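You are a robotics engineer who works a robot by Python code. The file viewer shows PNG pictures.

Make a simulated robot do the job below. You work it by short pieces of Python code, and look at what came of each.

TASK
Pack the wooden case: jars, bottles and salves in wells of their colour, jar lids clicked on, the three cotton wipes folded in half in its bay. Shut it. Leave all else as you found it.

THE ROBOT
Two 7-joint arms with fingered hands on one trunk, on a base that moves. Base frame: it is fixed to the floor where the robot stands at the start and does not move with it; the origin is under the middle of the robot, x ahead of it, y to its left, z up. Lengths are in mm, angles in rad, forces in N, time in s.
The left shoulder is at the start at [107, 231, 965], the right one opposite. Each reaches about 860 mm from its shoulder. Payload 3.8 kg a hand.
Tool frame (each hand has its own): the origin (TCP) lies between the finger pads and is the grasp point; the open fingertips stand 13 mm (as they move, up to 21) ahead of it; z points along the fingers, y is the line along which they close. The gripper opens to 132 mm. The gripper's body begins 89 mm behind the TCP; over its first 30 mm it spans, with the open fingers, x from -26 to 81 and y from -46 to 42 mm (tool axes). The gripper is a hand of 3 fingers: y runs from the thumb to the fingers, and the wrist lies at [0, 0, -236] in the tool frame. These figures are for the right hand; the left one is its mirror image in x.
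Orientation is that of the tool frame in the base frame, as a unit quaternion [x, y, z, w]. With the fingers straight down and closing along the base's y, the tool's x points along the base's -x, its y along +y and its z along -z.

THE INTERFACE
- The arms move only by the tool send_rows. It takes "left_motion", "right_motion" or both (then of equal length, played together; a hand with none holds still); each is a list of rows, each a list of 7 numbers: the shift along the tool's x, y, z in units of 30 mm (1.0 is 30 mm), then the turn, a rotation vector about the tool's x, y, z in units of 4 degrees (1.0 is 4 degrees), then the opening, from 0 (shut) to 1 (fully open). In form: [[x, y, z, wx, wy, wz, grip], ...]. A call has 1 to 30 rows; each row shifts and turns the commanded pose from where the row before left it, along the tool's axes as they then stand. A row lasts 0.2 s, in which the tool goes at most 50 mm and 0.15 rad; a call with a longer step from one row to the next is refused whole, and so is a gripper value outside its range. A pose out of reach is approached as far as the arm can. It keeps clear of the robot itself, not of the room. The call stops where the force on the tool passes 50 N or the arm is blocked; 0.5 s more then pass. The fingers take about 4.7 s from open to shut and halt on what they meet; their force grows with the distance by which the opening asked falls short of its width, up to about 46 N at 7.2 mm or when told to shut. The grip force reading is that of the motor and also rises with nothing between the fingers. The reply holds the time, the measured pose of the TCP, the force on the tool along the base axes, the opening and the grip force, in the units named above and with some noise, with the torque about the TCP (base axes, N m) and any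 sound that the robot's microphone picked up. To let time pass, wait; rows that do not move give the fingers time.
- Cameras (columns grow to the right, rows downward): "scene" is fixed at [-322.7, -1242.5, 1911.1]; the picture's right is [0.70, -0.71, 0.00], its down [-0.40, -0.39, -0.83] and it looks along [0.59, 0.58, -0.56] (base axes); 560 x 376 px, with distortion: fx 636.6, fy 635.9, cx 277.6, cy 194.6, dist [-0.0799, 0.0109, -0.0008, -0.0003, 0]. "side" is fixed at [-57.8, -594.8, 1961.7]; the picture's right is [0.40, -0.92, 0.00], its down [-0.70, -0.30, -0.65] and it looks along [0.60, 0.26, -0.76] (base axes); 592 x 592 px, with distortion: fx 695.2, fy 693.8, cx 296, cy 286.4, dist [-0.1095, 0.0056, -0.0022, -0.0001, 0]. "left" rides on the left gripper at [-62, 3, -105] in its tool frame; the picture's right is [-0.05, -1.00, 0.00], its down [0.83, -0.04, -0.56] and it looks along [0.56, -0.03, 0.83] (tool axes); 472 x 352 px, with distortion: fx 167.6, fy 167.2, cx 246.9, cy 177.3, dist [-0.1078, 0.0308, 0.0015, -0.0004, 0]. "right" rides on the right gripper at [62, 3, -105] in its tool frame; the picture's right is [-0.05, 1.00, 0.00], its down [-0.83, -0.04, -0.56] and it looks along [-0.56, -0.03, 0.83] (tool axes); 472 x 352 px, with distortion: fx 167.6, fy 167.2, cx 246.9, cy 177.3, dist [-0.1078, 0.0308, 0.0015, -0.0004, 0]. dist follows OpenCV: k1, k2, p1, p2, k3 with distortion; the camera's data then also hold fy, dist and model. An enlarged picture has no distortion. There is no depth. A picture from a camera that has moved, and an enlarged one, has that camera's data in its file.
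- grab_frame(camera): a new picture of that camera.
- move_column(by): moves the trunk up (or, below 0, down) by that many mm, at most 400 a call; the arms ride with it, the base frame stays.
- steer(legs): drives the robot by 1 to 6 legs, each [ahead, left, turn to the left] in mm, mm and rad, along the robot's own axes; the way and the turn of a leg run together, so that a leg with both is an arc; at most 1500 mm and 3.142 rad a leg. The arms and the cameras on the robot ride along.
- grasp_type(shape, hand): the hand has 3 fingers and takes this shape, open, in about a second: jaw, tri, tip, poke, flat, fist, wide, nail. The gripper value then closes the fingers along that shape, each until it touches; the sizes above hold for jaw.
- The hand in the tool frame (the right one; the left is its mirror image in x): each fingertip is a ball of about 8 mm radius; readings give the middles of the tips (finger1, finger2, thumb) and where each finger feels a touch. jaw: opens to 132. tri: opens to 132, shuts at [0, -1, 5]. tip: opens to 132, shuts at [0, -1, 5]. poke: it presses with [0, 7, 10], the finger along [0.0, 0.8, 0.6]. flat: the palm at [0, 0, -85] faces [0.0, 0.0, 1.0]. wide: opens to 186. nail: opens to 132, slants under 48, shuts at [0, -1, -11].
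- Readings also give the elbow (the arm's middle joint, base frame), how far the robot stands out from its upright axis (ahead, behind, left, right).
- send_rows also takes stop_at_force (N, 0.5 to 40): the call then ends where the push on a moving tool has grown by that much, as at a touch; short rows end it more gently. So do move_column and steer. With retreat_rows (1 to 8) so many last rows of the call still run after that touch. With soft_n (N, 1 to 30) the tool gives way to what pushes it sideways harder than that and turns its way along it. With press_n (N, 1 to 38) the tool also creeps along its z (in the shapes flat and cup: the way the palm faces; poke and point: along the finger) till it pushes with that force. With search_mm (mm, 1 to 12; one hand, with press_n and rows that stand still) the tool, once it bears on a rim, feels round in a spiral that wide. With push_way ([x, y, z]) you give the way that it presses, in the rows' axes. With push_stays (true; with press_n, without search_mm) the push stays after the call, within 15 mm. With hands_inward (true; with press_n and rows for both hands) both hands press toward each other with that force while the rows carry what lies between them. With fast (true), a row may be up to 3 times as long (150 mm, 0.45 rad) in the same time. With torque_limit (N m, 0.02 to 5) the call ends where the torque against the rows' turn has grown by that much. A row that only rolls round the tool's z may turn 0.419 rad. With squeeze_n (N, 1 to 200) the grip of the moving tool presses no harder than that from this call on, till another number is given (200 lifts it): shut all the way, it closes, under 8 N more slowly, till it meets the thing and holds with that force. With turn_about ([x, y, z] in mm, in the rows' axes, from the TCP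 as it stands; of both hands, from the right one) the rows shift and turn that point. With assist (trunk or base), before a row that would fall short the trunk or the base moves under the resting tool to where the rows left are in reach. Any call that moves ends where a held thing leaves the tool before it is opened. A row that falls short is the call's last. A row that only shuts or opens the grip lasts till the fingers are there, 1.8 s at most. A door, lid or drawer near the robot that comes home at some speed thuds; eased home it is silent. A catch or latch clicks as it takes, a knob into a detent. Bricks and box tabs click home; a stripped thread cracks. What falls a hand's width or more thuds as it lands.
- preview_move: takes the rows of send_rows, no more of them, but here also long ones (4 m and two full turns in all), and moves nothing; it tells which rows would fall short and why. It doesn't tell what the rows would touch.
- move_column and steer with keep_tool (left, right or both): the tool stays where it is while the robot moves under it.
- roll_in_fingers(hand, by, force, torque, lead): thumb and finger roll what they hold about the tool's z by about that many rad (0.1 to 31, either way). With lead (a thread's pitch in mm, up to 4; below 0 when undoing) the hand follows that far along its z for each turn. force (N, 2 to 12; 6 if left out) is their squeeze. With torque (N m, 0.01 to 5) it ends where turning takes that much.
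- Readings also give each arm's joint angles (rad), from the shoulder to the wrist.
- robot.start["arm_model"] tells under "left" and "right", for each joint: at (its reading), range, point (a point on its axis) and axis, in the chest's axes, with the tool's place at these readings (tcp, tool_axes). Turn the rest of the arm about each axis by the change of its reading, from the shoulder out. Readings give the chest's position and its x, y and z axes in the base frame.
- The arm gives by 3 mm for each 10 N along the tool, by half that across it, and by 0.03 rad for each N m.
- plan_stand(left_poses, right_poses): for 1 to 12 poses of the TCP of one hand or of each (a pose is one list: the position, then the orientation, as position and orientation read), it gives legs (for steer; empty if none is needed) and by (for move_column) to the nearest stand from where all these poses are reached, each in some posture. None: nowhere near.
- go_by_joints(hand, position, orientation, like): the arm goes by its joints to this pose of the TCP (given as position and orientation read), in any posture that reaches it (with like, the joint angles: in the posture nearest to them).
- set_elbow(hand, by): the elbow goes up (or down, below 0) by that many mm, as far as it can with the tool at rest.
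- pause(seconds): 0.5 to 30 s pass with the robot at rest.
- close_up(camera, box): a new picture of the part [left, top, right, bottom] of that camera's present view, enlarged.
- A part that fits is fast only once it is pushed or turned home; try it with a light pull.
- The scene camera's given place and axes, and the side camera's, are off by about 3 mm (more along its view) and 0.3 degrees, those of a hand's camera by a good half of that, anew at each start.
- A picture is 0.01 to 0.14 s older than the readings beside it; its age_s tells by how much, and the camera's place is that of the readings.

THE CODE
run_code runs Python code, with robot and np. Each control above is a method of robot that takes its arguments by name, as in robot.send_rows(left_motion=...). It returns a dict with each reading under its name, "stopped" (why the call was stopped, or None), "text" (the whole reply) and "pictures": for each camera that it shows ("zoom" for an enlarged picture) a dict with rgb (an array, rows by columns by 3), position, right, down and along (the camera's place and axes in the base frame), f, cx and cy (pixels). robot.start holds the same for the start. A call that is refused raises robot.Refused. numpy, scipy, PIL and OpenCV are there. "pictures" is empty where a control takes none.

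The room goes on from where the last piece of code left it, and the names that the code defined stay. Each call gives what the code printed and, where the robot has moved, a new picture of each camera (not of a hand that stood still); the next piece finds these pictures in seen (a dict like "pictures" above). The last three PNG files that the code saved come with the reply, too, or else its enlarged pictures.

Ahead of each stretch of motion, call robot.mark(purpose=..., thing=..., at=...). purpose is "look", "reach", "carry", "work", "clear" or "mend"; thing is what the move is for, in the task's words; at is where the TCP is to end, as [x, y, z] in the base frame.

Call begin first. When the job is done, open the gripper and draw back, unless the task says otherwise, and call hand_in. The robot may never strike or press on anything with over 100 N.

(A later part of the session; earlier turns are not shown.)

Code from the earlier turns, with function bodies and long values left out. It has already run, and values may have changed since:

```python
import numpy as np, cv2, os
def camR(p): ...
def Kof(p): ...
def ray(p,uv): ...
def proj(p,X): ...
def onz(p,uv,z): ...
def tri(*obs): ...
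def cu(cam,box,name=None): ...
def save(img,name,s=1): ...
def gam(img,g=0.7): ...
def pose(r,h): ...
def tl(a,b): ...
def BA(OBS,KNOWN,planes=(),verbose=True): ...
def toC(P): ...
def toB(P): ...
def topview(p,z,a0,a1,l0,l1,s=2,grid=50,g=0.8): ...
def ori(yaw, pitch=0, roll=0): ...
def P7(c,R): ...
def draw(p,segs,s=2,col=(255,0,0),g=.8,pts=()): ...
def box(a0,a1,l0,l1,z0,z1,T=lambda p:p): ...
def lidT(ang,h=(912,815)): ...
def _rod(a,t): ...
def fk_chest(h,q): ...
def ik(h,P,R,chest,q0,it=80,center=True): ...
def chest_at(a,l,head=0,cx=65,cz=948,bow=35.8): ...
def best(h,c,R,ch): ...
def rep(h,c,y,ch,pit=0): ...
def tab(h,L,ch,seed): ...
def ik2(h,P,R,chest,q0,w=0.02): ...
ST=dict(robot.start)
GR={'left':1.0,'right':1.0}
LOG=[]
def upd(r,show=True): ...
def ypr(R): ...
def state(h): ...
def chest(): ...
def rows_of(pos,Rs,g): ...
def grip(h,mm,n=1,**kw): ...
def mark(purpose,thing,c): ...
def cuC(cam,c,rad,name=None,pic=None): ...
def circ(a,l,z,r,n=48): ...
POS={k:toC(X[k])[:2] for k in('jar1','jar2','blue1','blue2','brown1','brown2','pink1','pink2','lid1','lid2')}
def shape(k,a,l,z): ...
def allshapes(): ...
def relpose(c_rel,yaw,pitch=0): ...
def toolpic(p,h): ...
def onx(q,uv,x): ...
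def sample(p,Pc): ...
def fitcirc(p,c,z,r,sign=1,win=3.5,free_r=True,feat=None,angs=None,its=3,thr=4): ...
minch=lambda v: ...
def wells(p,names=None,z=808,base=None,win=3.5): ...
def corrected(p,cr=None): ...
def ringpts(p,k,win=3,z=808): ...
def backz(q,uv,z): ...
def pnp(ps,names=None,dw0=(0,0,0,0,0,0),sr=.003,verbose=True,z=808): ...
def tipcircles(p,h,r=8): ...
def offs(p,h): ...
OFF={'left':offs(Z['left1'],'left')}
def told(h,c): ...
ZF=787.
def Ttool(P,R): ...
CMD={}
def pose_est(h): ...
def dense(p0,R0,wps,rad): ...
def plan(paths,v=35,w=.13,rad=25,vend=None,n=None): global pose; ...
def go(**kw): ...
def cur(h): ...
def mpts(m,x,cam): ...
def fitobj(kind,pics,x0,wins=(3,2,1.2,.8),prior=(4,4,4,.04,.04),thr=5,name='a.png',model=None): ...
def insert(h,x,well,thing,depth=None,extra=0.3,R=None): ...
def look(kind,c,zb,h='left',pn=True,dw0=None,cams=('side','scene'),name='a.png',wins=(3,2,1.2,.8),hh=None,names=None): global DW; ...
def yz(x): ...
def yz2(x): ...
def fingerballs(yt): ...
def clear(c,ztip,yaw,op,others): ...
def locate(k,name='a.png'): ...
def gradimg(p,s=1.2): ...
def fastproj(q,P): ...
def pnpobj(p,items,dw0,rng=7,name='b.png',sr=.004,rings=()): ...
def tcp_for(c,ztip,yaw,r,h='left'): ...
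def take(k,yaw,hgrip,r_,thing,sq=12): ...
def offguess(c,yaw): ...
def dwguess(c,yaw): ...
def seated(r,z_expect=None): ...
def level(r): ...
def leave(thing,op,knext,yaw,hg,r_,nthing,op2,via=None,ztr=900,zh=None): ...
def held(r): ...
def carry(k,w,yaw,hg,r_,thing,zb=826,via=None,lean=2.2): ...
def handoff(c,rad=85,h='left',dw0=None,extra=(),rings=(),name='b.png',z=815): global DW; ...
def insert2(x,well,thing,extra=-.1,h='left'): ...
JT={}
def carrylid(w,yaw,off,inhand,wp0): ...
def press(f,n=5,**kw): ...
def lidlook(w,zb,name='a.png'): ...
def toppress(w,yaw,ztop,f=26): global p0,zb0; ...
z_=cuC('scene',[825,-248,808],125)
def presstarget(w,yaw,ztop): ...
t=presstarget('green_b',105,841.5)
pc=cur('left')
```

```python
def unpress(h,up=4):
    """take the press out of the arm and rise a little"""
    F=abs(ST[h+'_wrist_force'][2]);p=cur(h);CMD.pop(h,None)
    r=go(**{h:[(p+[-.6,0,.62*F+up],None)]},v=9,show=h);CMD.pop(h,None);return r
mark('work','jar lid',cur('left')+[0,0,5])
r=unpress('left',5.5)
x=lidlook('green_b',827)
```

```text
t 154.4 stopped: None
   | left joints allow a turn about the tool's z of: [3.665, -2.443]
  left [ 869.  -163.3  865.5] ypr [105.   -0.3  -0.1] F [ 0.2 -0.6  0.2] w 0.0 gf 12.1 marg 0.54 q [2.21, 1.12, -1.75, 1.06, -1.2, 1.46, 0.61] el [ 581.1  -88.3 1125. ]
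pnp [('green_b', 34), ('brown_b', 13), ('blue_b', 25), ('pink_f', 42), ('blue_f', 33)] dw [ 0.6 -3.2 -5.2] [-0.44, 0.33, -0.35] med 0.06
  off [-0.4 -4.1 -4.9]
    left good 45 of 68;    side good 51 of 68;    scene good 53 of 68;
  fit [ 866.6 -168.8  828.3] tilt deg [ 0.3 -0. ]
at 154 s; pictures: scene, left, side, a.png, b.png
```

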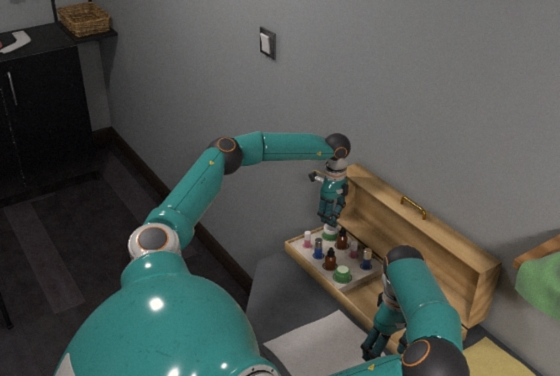

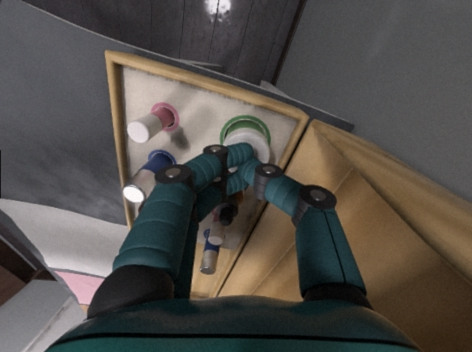

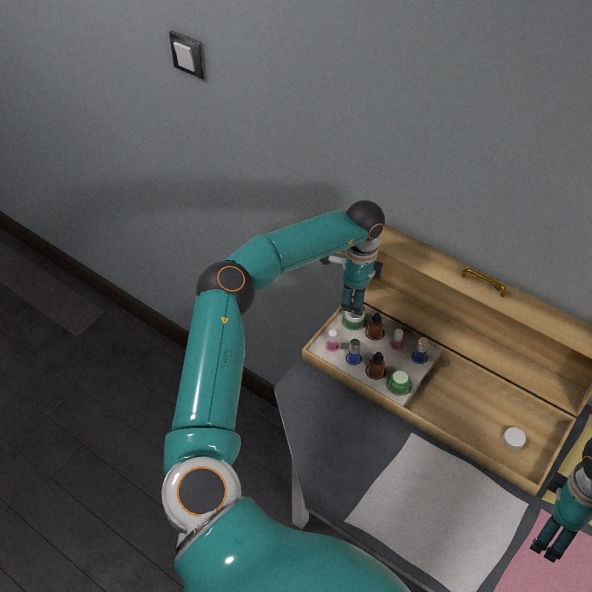

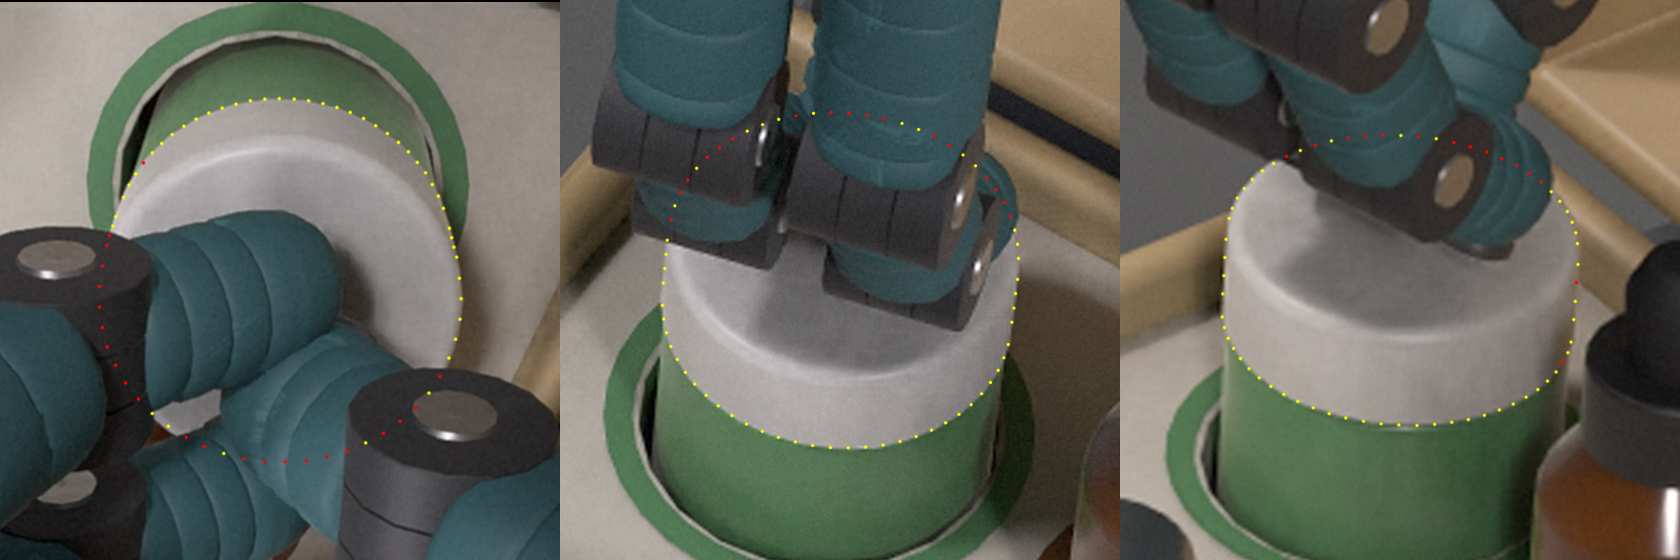

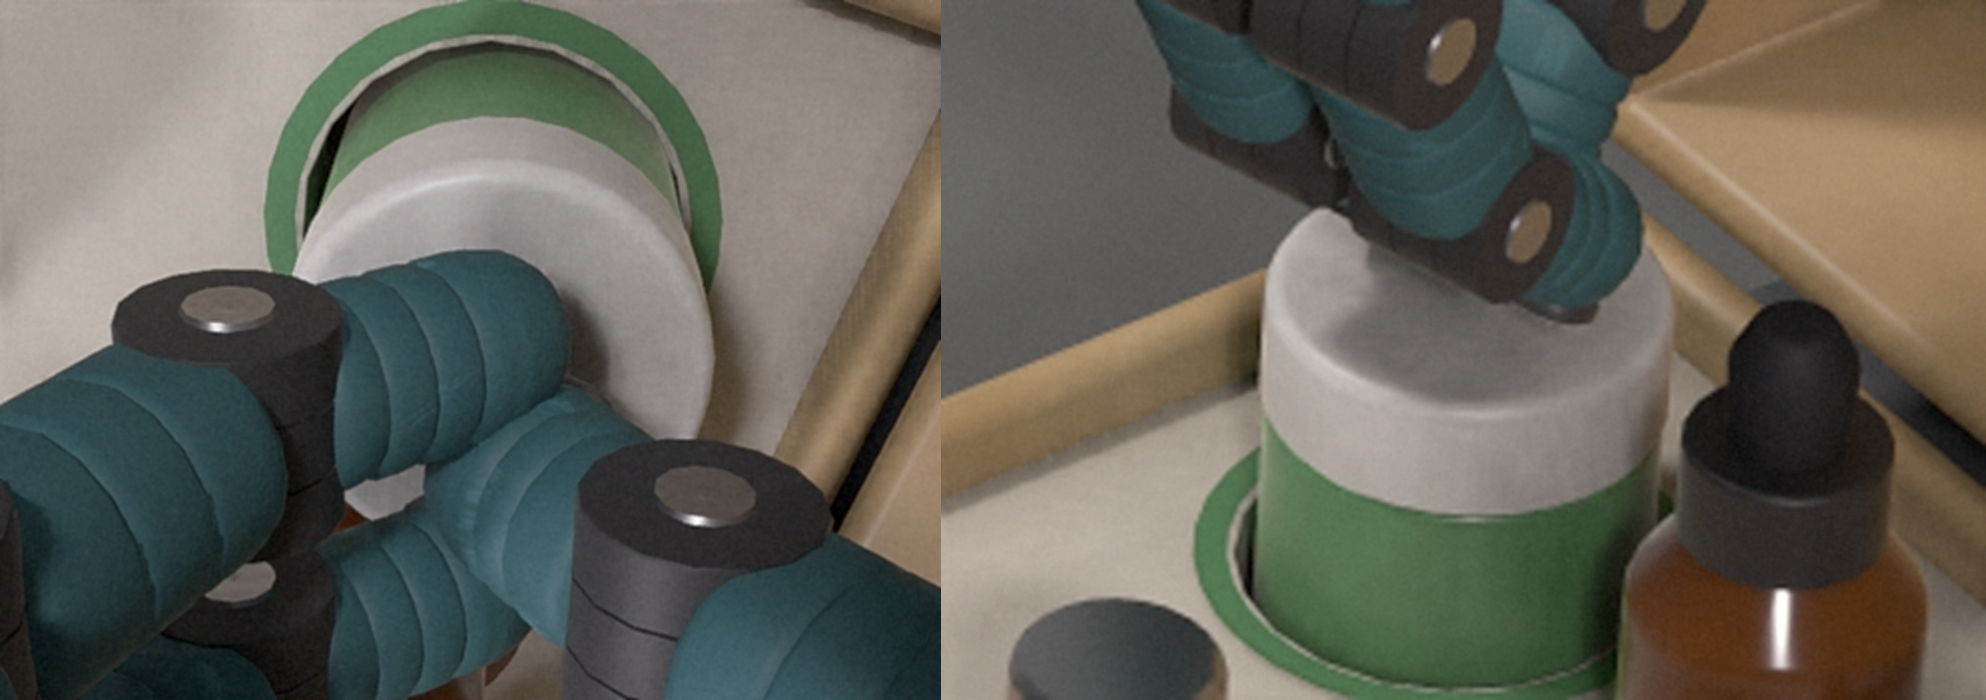

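```python
def pulltest(w,yaw,c):
    t=tcp_for(c,835.5,yaw,20.4)+toC(ori(yaw).apply([0,1.5,0]));mark('work','jar lid',t+[0,0,6])
    r=grip('left',46,show=False) if False else robot.send_rows(left_motion=[[0,0,0,0,0,0,46/132]]);GR['left']=46/132;upd(r,False)
    r=go(left=[([t[0],t[1],t[2]+12],ori(yaw)),(t,None)],v=[6,7],rad=3,show=False);print('F',ST['left_wrist_force'],r.get('left_touch'),cur('left')-t)
    r=grip('left',0,3,squeeze_n=12);f0=r.get('left_mean force')
    r=go(left=[(t+[0,0,6],None)],v=4,tail=3);print('mean force before/after',f0,r.get('left_mean force'))
    x=lidlook(w,834);return t
tg=pulltest('green_b',105,x[:2])
```

```text
F [-0.4, -0.3, 0.1] None [-0.1 -0.   0.1]
t 158.6 stopped: None
   | left joints allow a turn about the tool's z of: [3.665, -2.443]
  left [ 867.2 -164.9  845.3] ypr [104.9  -0.3  -0.1] F [-0.2 -0.3  0.1] w 33.3 gf 8.2 marg 0.59 q [2.18, 1.12, -1.75, 1.09, -1.21, 1.42, 0.62] el [ 581.9  -86.1 1116.9]
     left_touch [[-9.5, 18.2, 5.5], [8.3, 17.2, 4.2], [0.0, -20.2, 2.6]]
t 160.1 stopped: None
   | left joints allow a turn about the tool's z of: [3.665, -2.443]
  left [ 867.5 -164.8  851.7] ypr [104.9  -0.3  -0.1] F [ 0.3 -0.6 -1.2] w 33.3 gf 11.2 marg 0.57 q [2.19, 1.12, -1.75, 1.08, -1.21, 1.44, 0.62] el [ 581.7  -86.1 1119. ]
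     left_touch [[-9.5, 19.1, 3.5], [8.0, 16.8, 4.1], [0.8, -19.3, 3.5]]
mean force before/after [-0.33, -0.28, 0.08] [0.05, -0.65, -1.08]
pnp [('green_b', 31), ('brown_b', 16), ('pink_b', 20), ('blue_b', 27), ('pink_f', 42), ('blue_f', 20), ('brown_f', 12)] dw [ 0.4 -3.5 -4.8] [-0.39, 0.25, -0.33] med 0.07
  off [-0.4 -4.3 -4.5]
    left good 62 of 68;    side good 31 of 68;    scene good 41 of 68;
  fit [ 865.8 -168.8  835.8] tilt deg [-1.4  0.3]
at 160 s; pictures: scene, left, side, a.png, b.png
```

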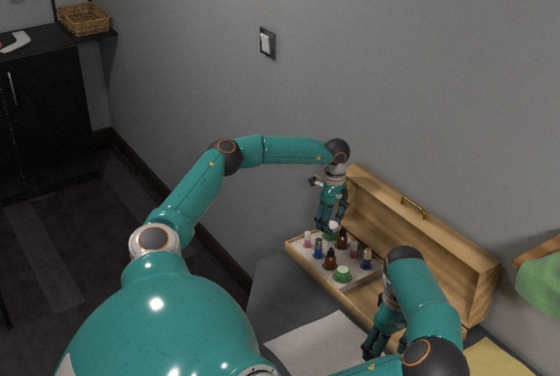

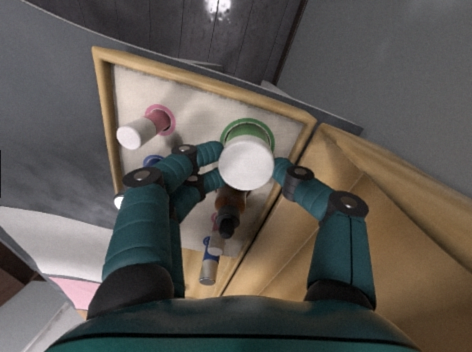

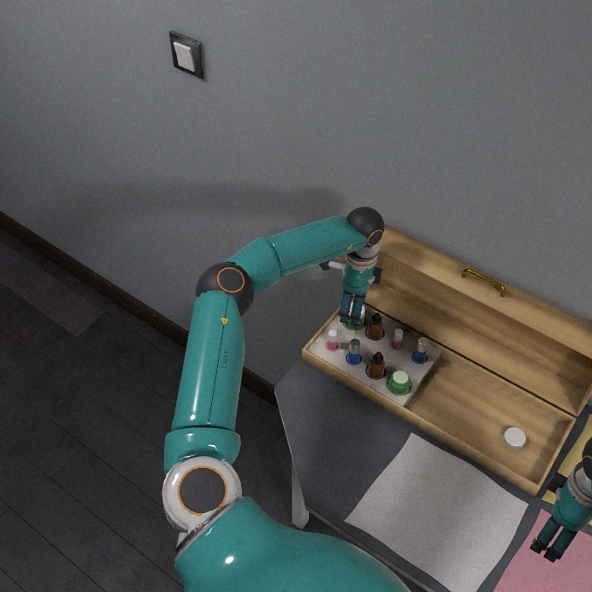

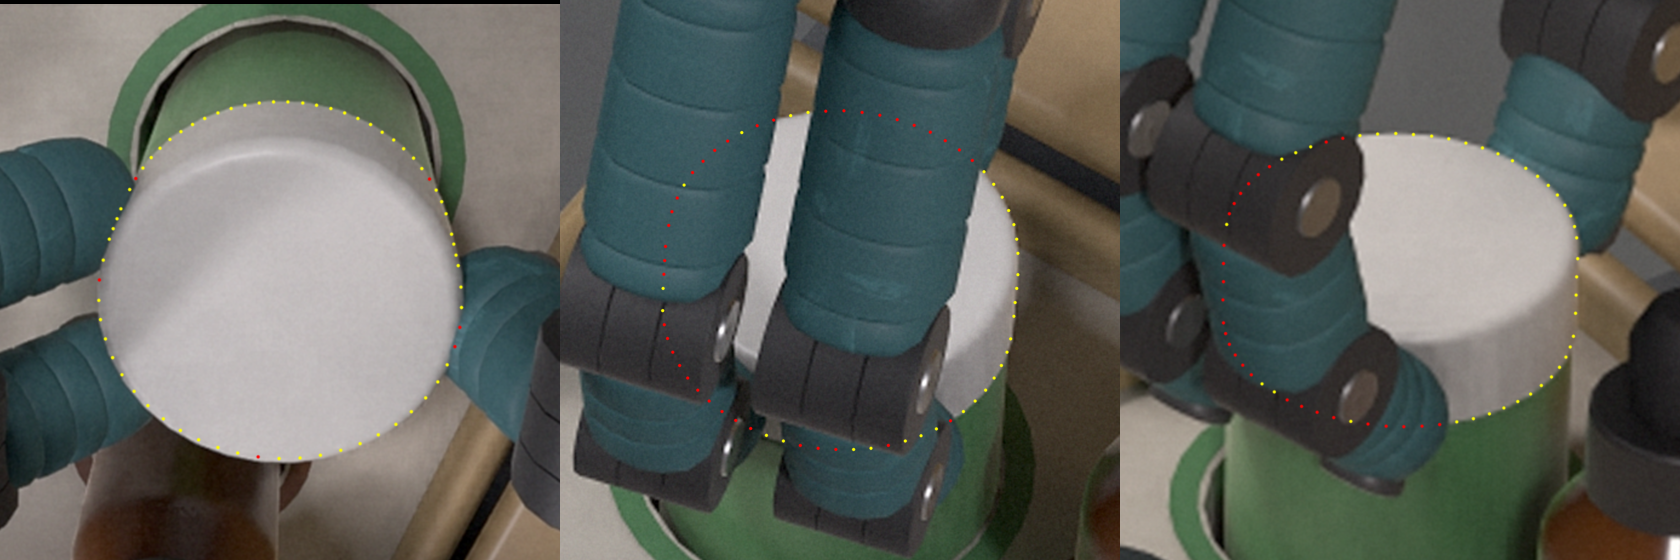

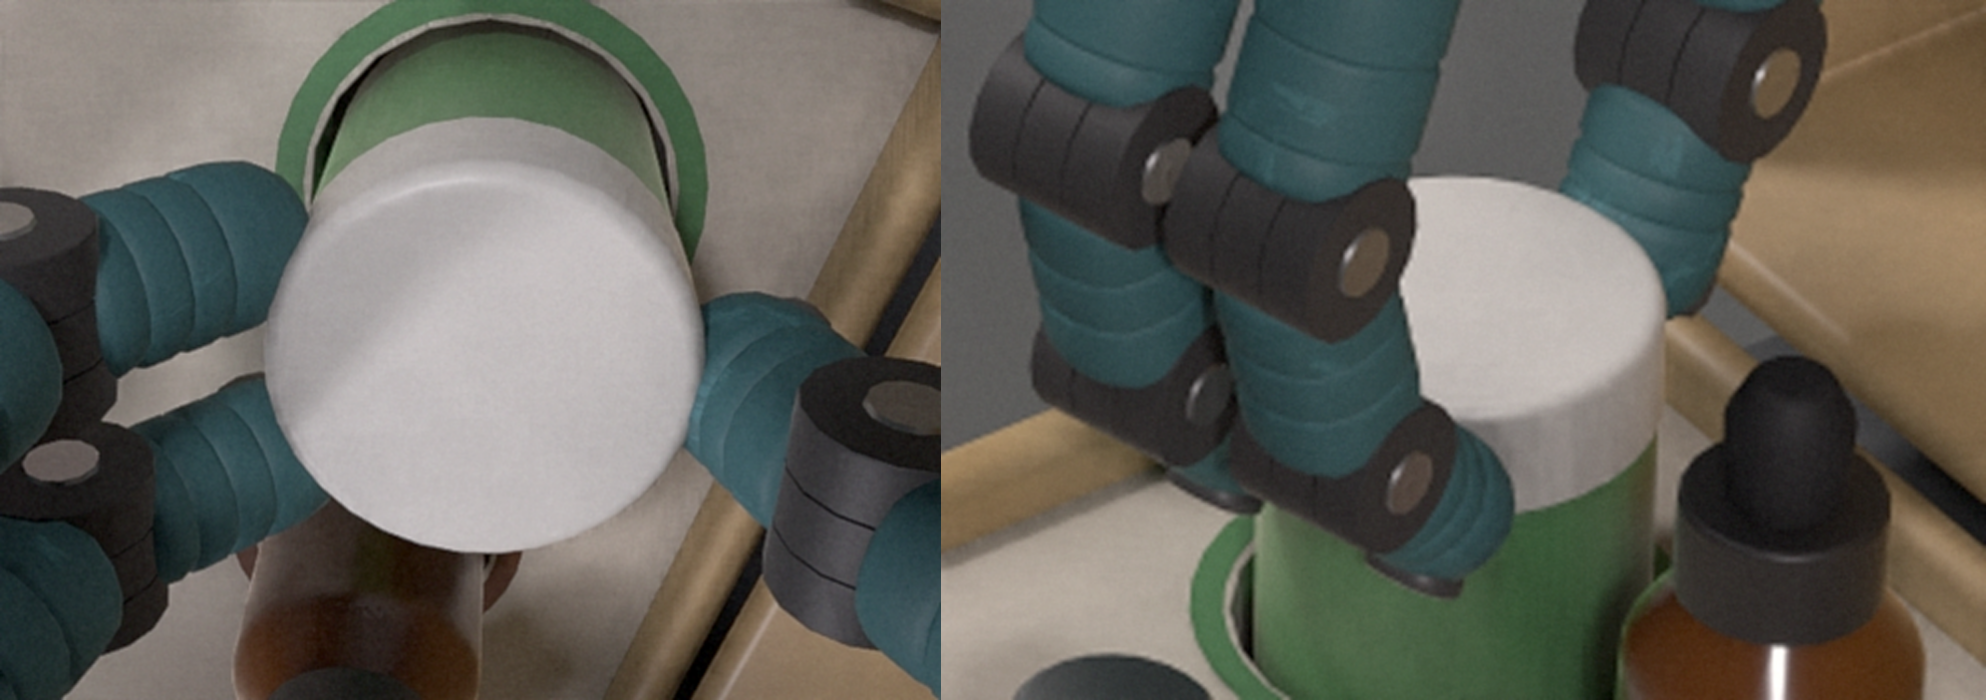

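```python
mark('work','jar lid',tg)
r=go(left=[(tg-[0,0,.6],None)],v=3.5,stop_at_force=5)
pc=cur('left');mark('clear','jar lid',[pc[0]-10,pc[1],905])
r=grip('left',45)
OFF['left']=np.array([-6.,-3.5,-5]);t=tcp_for(POS['lid2'],797.3,100,20.5)+toC(ori(100).apply([0,1.5,0]));mark('reach','jar lid',t)
r=go(left=[([pc[0],pc[1],867],ori(105)),([pc[0]-14,pc[1],907],None),([835,-390,907],ori(102)),([t[0],t[1],880],ori(100)),([t[0],t[1],835],None)],v=[14,20,34,32,14],rad=[5,14,40,22],gl=49,gfrom=2)
```

```text
t 161.2 stopped: None
   | left joints allow a turn about the tool's z of: [3.665, -2.443]
  left [ 867.1 -165.3  844.7] ypr [104.9  -0.3  -0.1] F [ 0.3 -0.4  0.3] w 33.3 gf 12.2 marg 0.59 q [2.18, 1.12, -1.75, 1.09, -1.22, 1.42, 0.62] el [ 581.6  -85.2 1115.9]
     left_touch [[-8.5, 19.9, 3.3], [8.0, 16.9, 4.0], [-0.1, -20.2, 2.6]]
t 162.4 stopped: None
   | left joints allow a turn about the tool's z of: [3.665, -2.443]
  left [ 867.1 -165.4  844.7] ypr [104.9  -0.3  -0.1] F [ 0.3 -0.3  0.2] w 44.4 gf 0.0 marg 0.59 q [2.18, 1.12, -1.75, 1.09, -1.22, 1.42, 0.62] el [ 581.6  -85.2 1115.9]
t 167.0 stopped: None
   | left joints allow a turn about the tool's z of: [4.014, -1.92]
  left [ 824.1 -560.4  833.7] ypr [100.2   0.3   0.3] F [-0.3 -0.2  0.1] w 48.3 gf 0.1 marg 0.58 q [2.3, 0.31, -1.69, 0.82, -1.18, 1.43, 1.11] el [ 624.3 -340.  1101.1]
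at 167 s; pictures: scene, left, side
```

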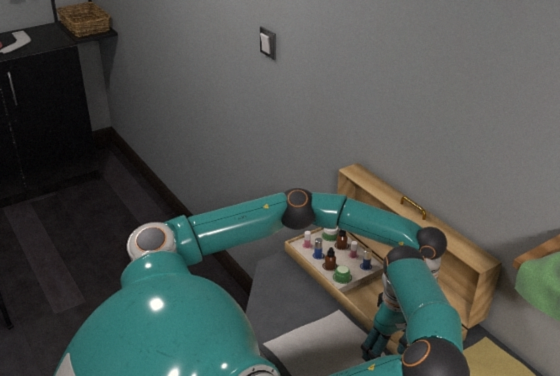

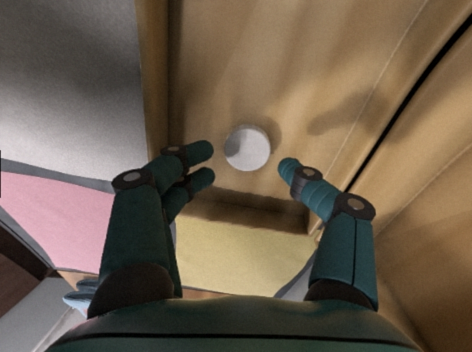

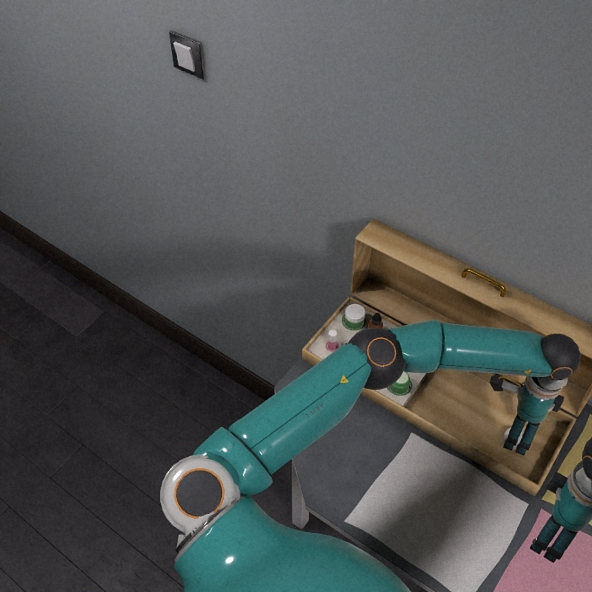

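```python
POS['lid2']=np.array([818.1,-564.0])
zl=cuC('left',[*POS['lid2'],795],45)
DW=pnpobj(zl,[('lid',np.r_[POS['lid2'],ZF])],np.array([-5,-3,-5,-.007,.008,-.007]),rng=5,sr=.002);OFF['left']=offs(zl,'left');print(OFF)
t=tcp_for(POS['lid2'],797.3,100,20.5)+toC(ori(100).apply([0,1.5,0]));print(t,cur('left'));mark('reach','jar lid',t)
r=go(left=[(t+[0,0,14],ori(100)),(t+[0,0,4],None),(t,None)],v=[5,5,2],rad=2,stop_at_force=2.5)
r=grip('left',0,3,squeeze_n=14);print(ST['left_fingertips'])
if held(r) and level(r):
    LH=cur('left')[2]+OFF['left'][2]-ZF;print(LH)
    p0=cur('left');R0=pose_est('left')[1];JT['green_f']=np.array([784.6,-326.9])
    r=carrylid('green_f',105,[-2.6,-4.2,-3.2],[.8,-.5],lambda t:[([p0[0],p0[1],868],R0),([t[0],t[1]-60,872],ori(105)),([t[0],t[1],872],None),([t[0],t[1],t[2]+4],None)])
    x=look('lid',JT['green_f'],841.5,dw0=[-1.5,-3.4,-3.5,-.007,.005,-.007]);print('to jar',JT['green_f']-x[:2])
```

```text
pnpobj good 68 of 68 dw [-4.2 -3.3 -7. ] [-0.4, 0.46, -0.4]
{'left': array([-5.5, -4.2, -6.7])}
[ 824.  -559.8  808.7] [ 823.7 -560.4  834.7]
t 168.8 stopped: None
   | left joints allow a turn about the tool's z of: [4.014, -1.92]
  left [ 824.9 -559.8  808.5] ypr [100.2   0.2  -0.1] F [ 0.1 -0.3  1.5] w 48.3 gf 0.1 marg 0.62 q [2.26, 0.3, -1.7, 0.82, -1.2, 1.39, 1.11] el [ 626.2 -339.6 1087. ]
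     left_touch [None, None, [-5.1, -36.8, 13.8]]
t 170.7 stopped: None
   | left joints allow a turn about the tool's z of: [4.014, -1.92]
  left [ 824.9 -559.7  808.3] ypr [100.2   0.2   0. ] F [ 1.3 -0.3  1.6] w 34.2 gf 9.3 marg 0.62 q [2.26, 0.3, -1.7, 0.83, -1.2, 1.39, 1.11] el [ 627.2 -339.3 1087.1]
     left_touch [[-9.9, 19.3, 5.5], [7.7, 18.1, 4.8], [-2.1, -21.5, 6.1]]
[[-12.2, 24.1, 5.1], [11.4, 21.4, 5.1], [0.0, -27.1, 3.9]]
14.894986052276636
[ 786.5 -322.1  859.6]
t 173.8 stopped: None
   | left joints allow a turn about the tool's z of: [4.189, -1.92]
  left [ 786.5 -322.8  859.4] ypr [104.9  -0.   -0.3] F [ 0.2 -0.7 -0.1] w 34.2 gf 10.1 marg 0.64 q [2.33, 1.07, -1.76, 1.58, -1.23, 1.34, 1.17] el [ 584.8 -109.1 1152. ]
     left_touch [[-7.9, 17.8, 5.2], [9.5, 18.6, 4.4], [-0.7, -21.1, 4.6]]
pnp [('brown_b', 20), ('pink_b', 41), ('blue_b', 36), ('blue_f', 17), ('brown_f', 41), ('green_f', 26)] dw [-2.4 -3.4 -3.6] [-0.37, 0.34, -0.35] med 0.05
  off [-3.4 -4.2 -3.3]
    left good 57 of 68;    side good 25 of 68;    scene good 41 of 68;
  fit [ 782.1 -326.9  841. ] tilt deg [-0.3  0.1]
to jar [2.5 0. ]
at 174 s; pictures: scene, left, side, b.png, a.png
```

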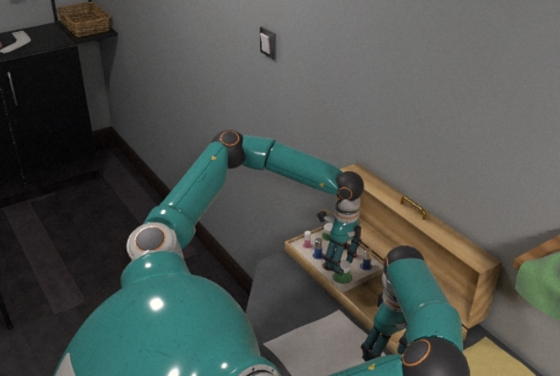

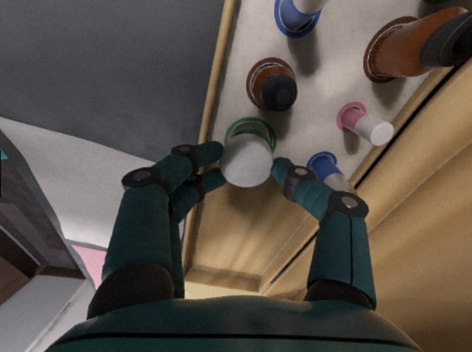

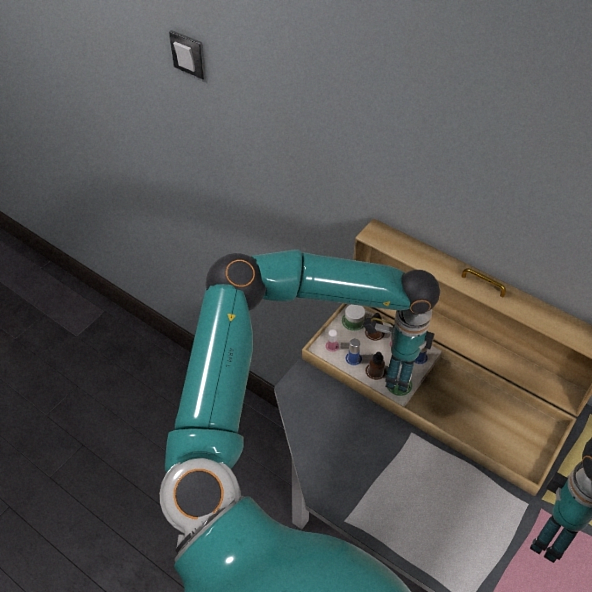

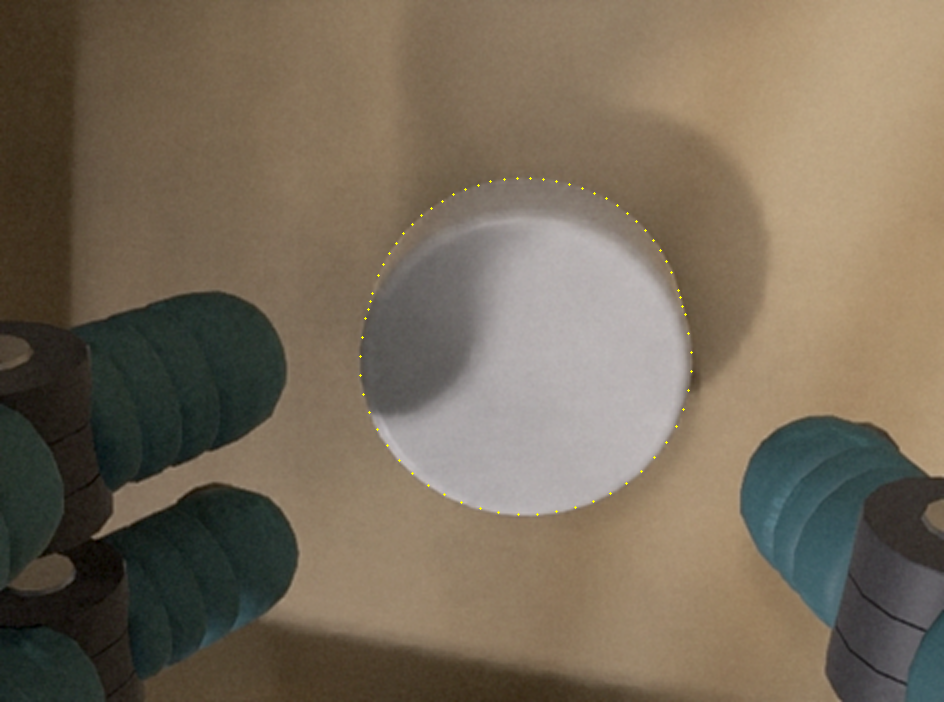

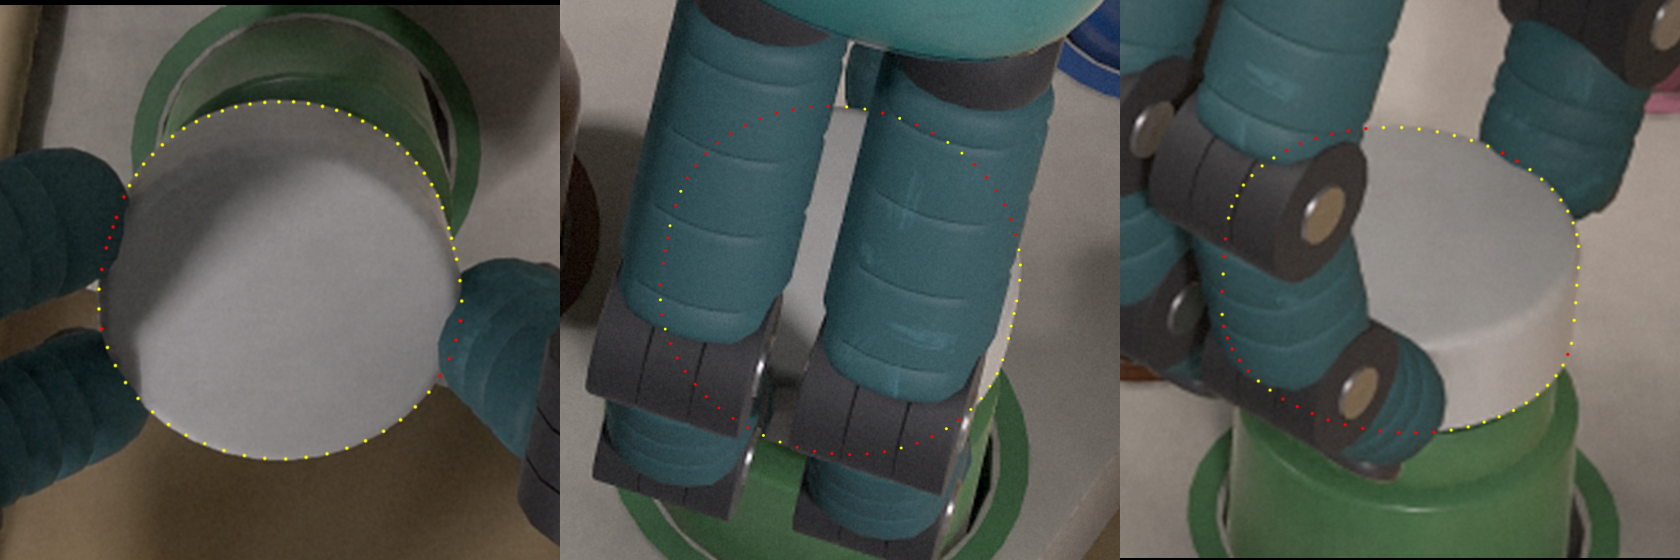

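```python
p0=cur('left');d=JT['green_f']-x[:2];zb0=x[2]
mark('carry','jar lid',p0+np.r_[d,-11.3])
r=go(left=[(p0+np.r_[d,-3.5],None),(p0+np.r_[d,-11.6],None)],v=[2.5,2.2],rad=0,stop_at_force=4)
zb=zb0+cur('left')[2]-p0[2];print('lid bottom now',zb)
if zb<831.5:
    t=presstarget('green_f',105,841.5)+toC(ori(105).apply([0,1,0]));mark('work','jar lid',t-[0,0,4])
    r=grip('left',44);pc=cur('left')
    r=go(left=[([pc[0],pc[1],t[2]],ori(105)),(t+[0,0,1.8],None)],v=[8,3],rad=1,show=False);print(cur('left'),t)
    if cur('left')[2]>t[2]:
        r=grip('left',0,2,squeeze_n=12)
        if ST['left_width']<4:
            r=go(left=[(t-[0,0,3.5],None)],v=2.5,show=False)
            p0=cur('left');zb0=829.8;print('F',ST['left_wrist_force'])
            r=press(26,8)
```

```text
t 175.4 stopped: None
   | left joints allow a turn about the tool's z of: [4.189, -1.92]
  left [ 789.3 -322.8  848.1] ypr [104.9   0.   -0.2] F [-0.1 -0.6  1.3] w 34.2 gf 10.0 marg 0.66 q [2.31, 1.06, -1.76, 1.58, -1.24, 1.33, 1.17] el [ 587.  -110.4 1146.9]
     left_touch [[-9.3, 18.9, 5.0], [8.3, 17.9, 4.6], [-0.6, -21.5, 4.6]]
lid bottom now 829.38937867284
t 176.5 stopped: None
   | left joints allow a turn about the tool's z of: [4.189, -1.92]
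  left [ 789.2 -322.6  847.7] ypr [104.9   0.   -0.2] F [-0.2 -0.6  0.2] w 43.9 gf 0.0 marg 0.66 q [2.3, 1.06, -1.77, 1.58, -1.24, 1.32, 1.17] el [ 588.  -110.2 1146. ]
[ 789.6 -322.6  863.6] [ 789.5 -322.4  861.8]
t 180.1 stopped: None
   | left joints allow a turn about the tool's z of: [4.189, -1.92]
  left [ 789.9 -323.4  863.3] ypr [104.9   0.   -0.2] F [-0.1 -0.4 -0.1] w 0.0 gf 3.0 marg 0.64 q [2.33, 1.06, -1.75, 1.57, -1.23, 1.36, 1.16] el [ 586.1 -109.7 1152.1]
F [-0.5, -0.1, 4.6]
t 183.3 stopped: None
   | left joints allow a turn about the tool's z of: [4.189, -1.92]
   | heard: snap
  left [ 789.7 -323.8  858.5] ypr [105.    0.5  -0. ] F [-3.   2.3 24.1] w 0.0 gf 12.3 marg 0.65 q [2.31, 1.06, -1.75, 1.57, -1.24, 1.35, 1.17] el [ 587.2 -110.6 1149. ]
     left_touch [[-11.6, 1.7, 8.2], [7.8, 0.9, 9.1], [-2.4, -1.6, 7.9]]
   lid bottom 827.9 mean [-2.15, 2.49, 22.17] [[-12.5, 3.6, 4.1], [12.3, 2.0, 4.0], [0.3, -2.7, 2.4]]
at 183 s; pictures: scene, left, side
```

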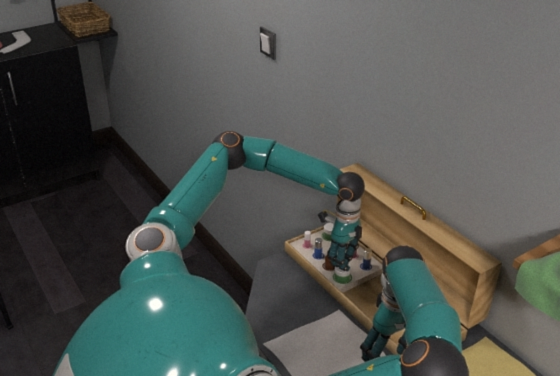

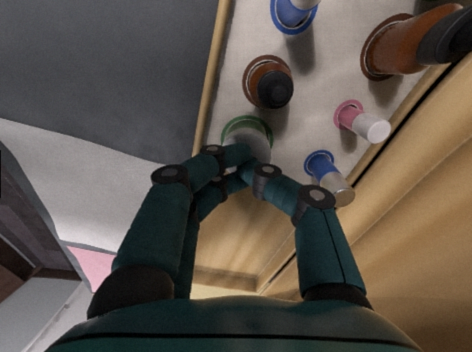

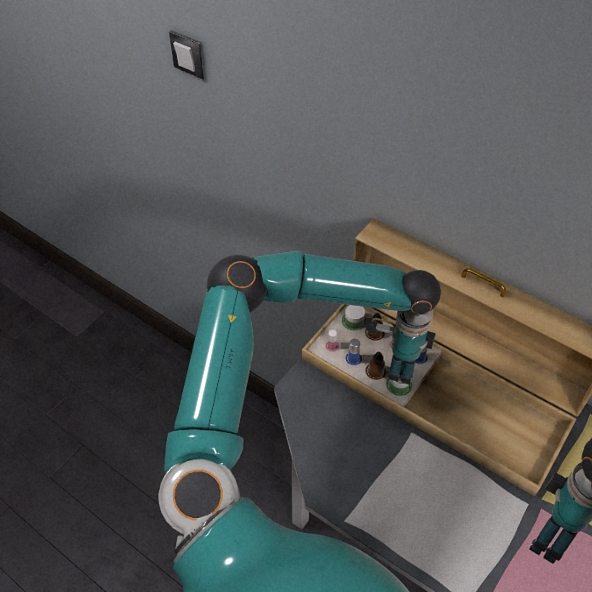

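```python
mark('work','jar lid',cur('left')+[0,0,5])
r=unpress('left',6.5)
x=lidlook('green_f',828.3,name='c.png')
if cur('left')[2]+OFF['left'][2]>857 and abs(x[2]-828.3)<1:
    tg=pulltest('green_f',105,x[:2])
```

```text
t 184.5 stopped: None
   | left joints allow a turn about the tool's z of: [4.189, -1.92]
  left [ 789.4 -322.3  866.8] ypr [105.1  -0.   -0. ] F [ 0.  -0.5  0. ] w 0.0 gf 12.7 marg 0.64 q [2.33, 1.07, -1.74, 1.57, -1.23, 1.37, 1.17] el [ 584.8 -109.1 1153.1]
pnp [('brown_b', 20), ('pink_b', 41), ('blue_b', 50), ('blue_f', 19), ('brown_f', 44), ('green_f', 27)] dw [-2.3 -3.  -3.5] [-0.43, 0.31, -0.36] med 0.05
  off [-3.2 -3.9 -3.2]
    left good 47 of 68;    side good 43 of 68;    scene good 51 of 68;
  fit [ 784.7 -327.   828.2] tilt deg [0.2 0.6]
F [0.0, -0.4, 0.2] None [-0.1 -0.1 -0.1]
t 189.2 stopped: None
   | left joints allow a turn about the tool's z of: [4.189, -2.094]
  left [ 788.1 -323.2  842.8] ypr [105.1   0.1   0.1] F [ 0.1 -0.3  0.1] w 33.3 gf 8.1 marg 0.68 q [2.29, 1.06, -1.75, 1.58, -1.26, 1.33, 1.18] el [ 589.  -109.  1142.1]
     left_touch [[-9.8, 15.9, 5.2], [7.4, 15.6, 5.1], [-1.4, -22.3, 4.0]]
t 190.6 stopped: None
   | left joints allow a turn about the tool's z of: [4.189, -1.92]
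  left [ 788.8 -323.5  849.4] ypr [105.1   0.2   0. ] F [ 0.  -0.6 -1.3] w 33.3 gf 11.9 marg 0.67 q [2.3, 1.06, -1.74, 1.58, -1.25, 1.34, 1.18] el [ 587.9 -109.4 1145. ]
     left_touch [[-9.8, 16.8, 4.0], [7.6, 16.4, 4.8], [-1.3, -21.8, 3.4]]
mean force before/after [0.04, -0.41, 0.17] [0.01, -0.59, -1.1]
pnp [('brown_b', 21), ('pink_b', 41), ('blue_b', 32), ('blue_f', 15), ('brown_f', 39), ('green_f', 24)] dw [-2.6 -3.2 -3.4] [-0.42, 0.3, -0.36] med 0.05
  off [-3.5 -4.1 -3.1]
    left good 63 of 68;    side good 24 of 68;    scene good 38 of 68;
  fit [ 785.9 -326.8  835.2] tilt deg [-2.5  0.5]
at 191 s; pictures: scene, left, side, c.png, a.png, b.png
```

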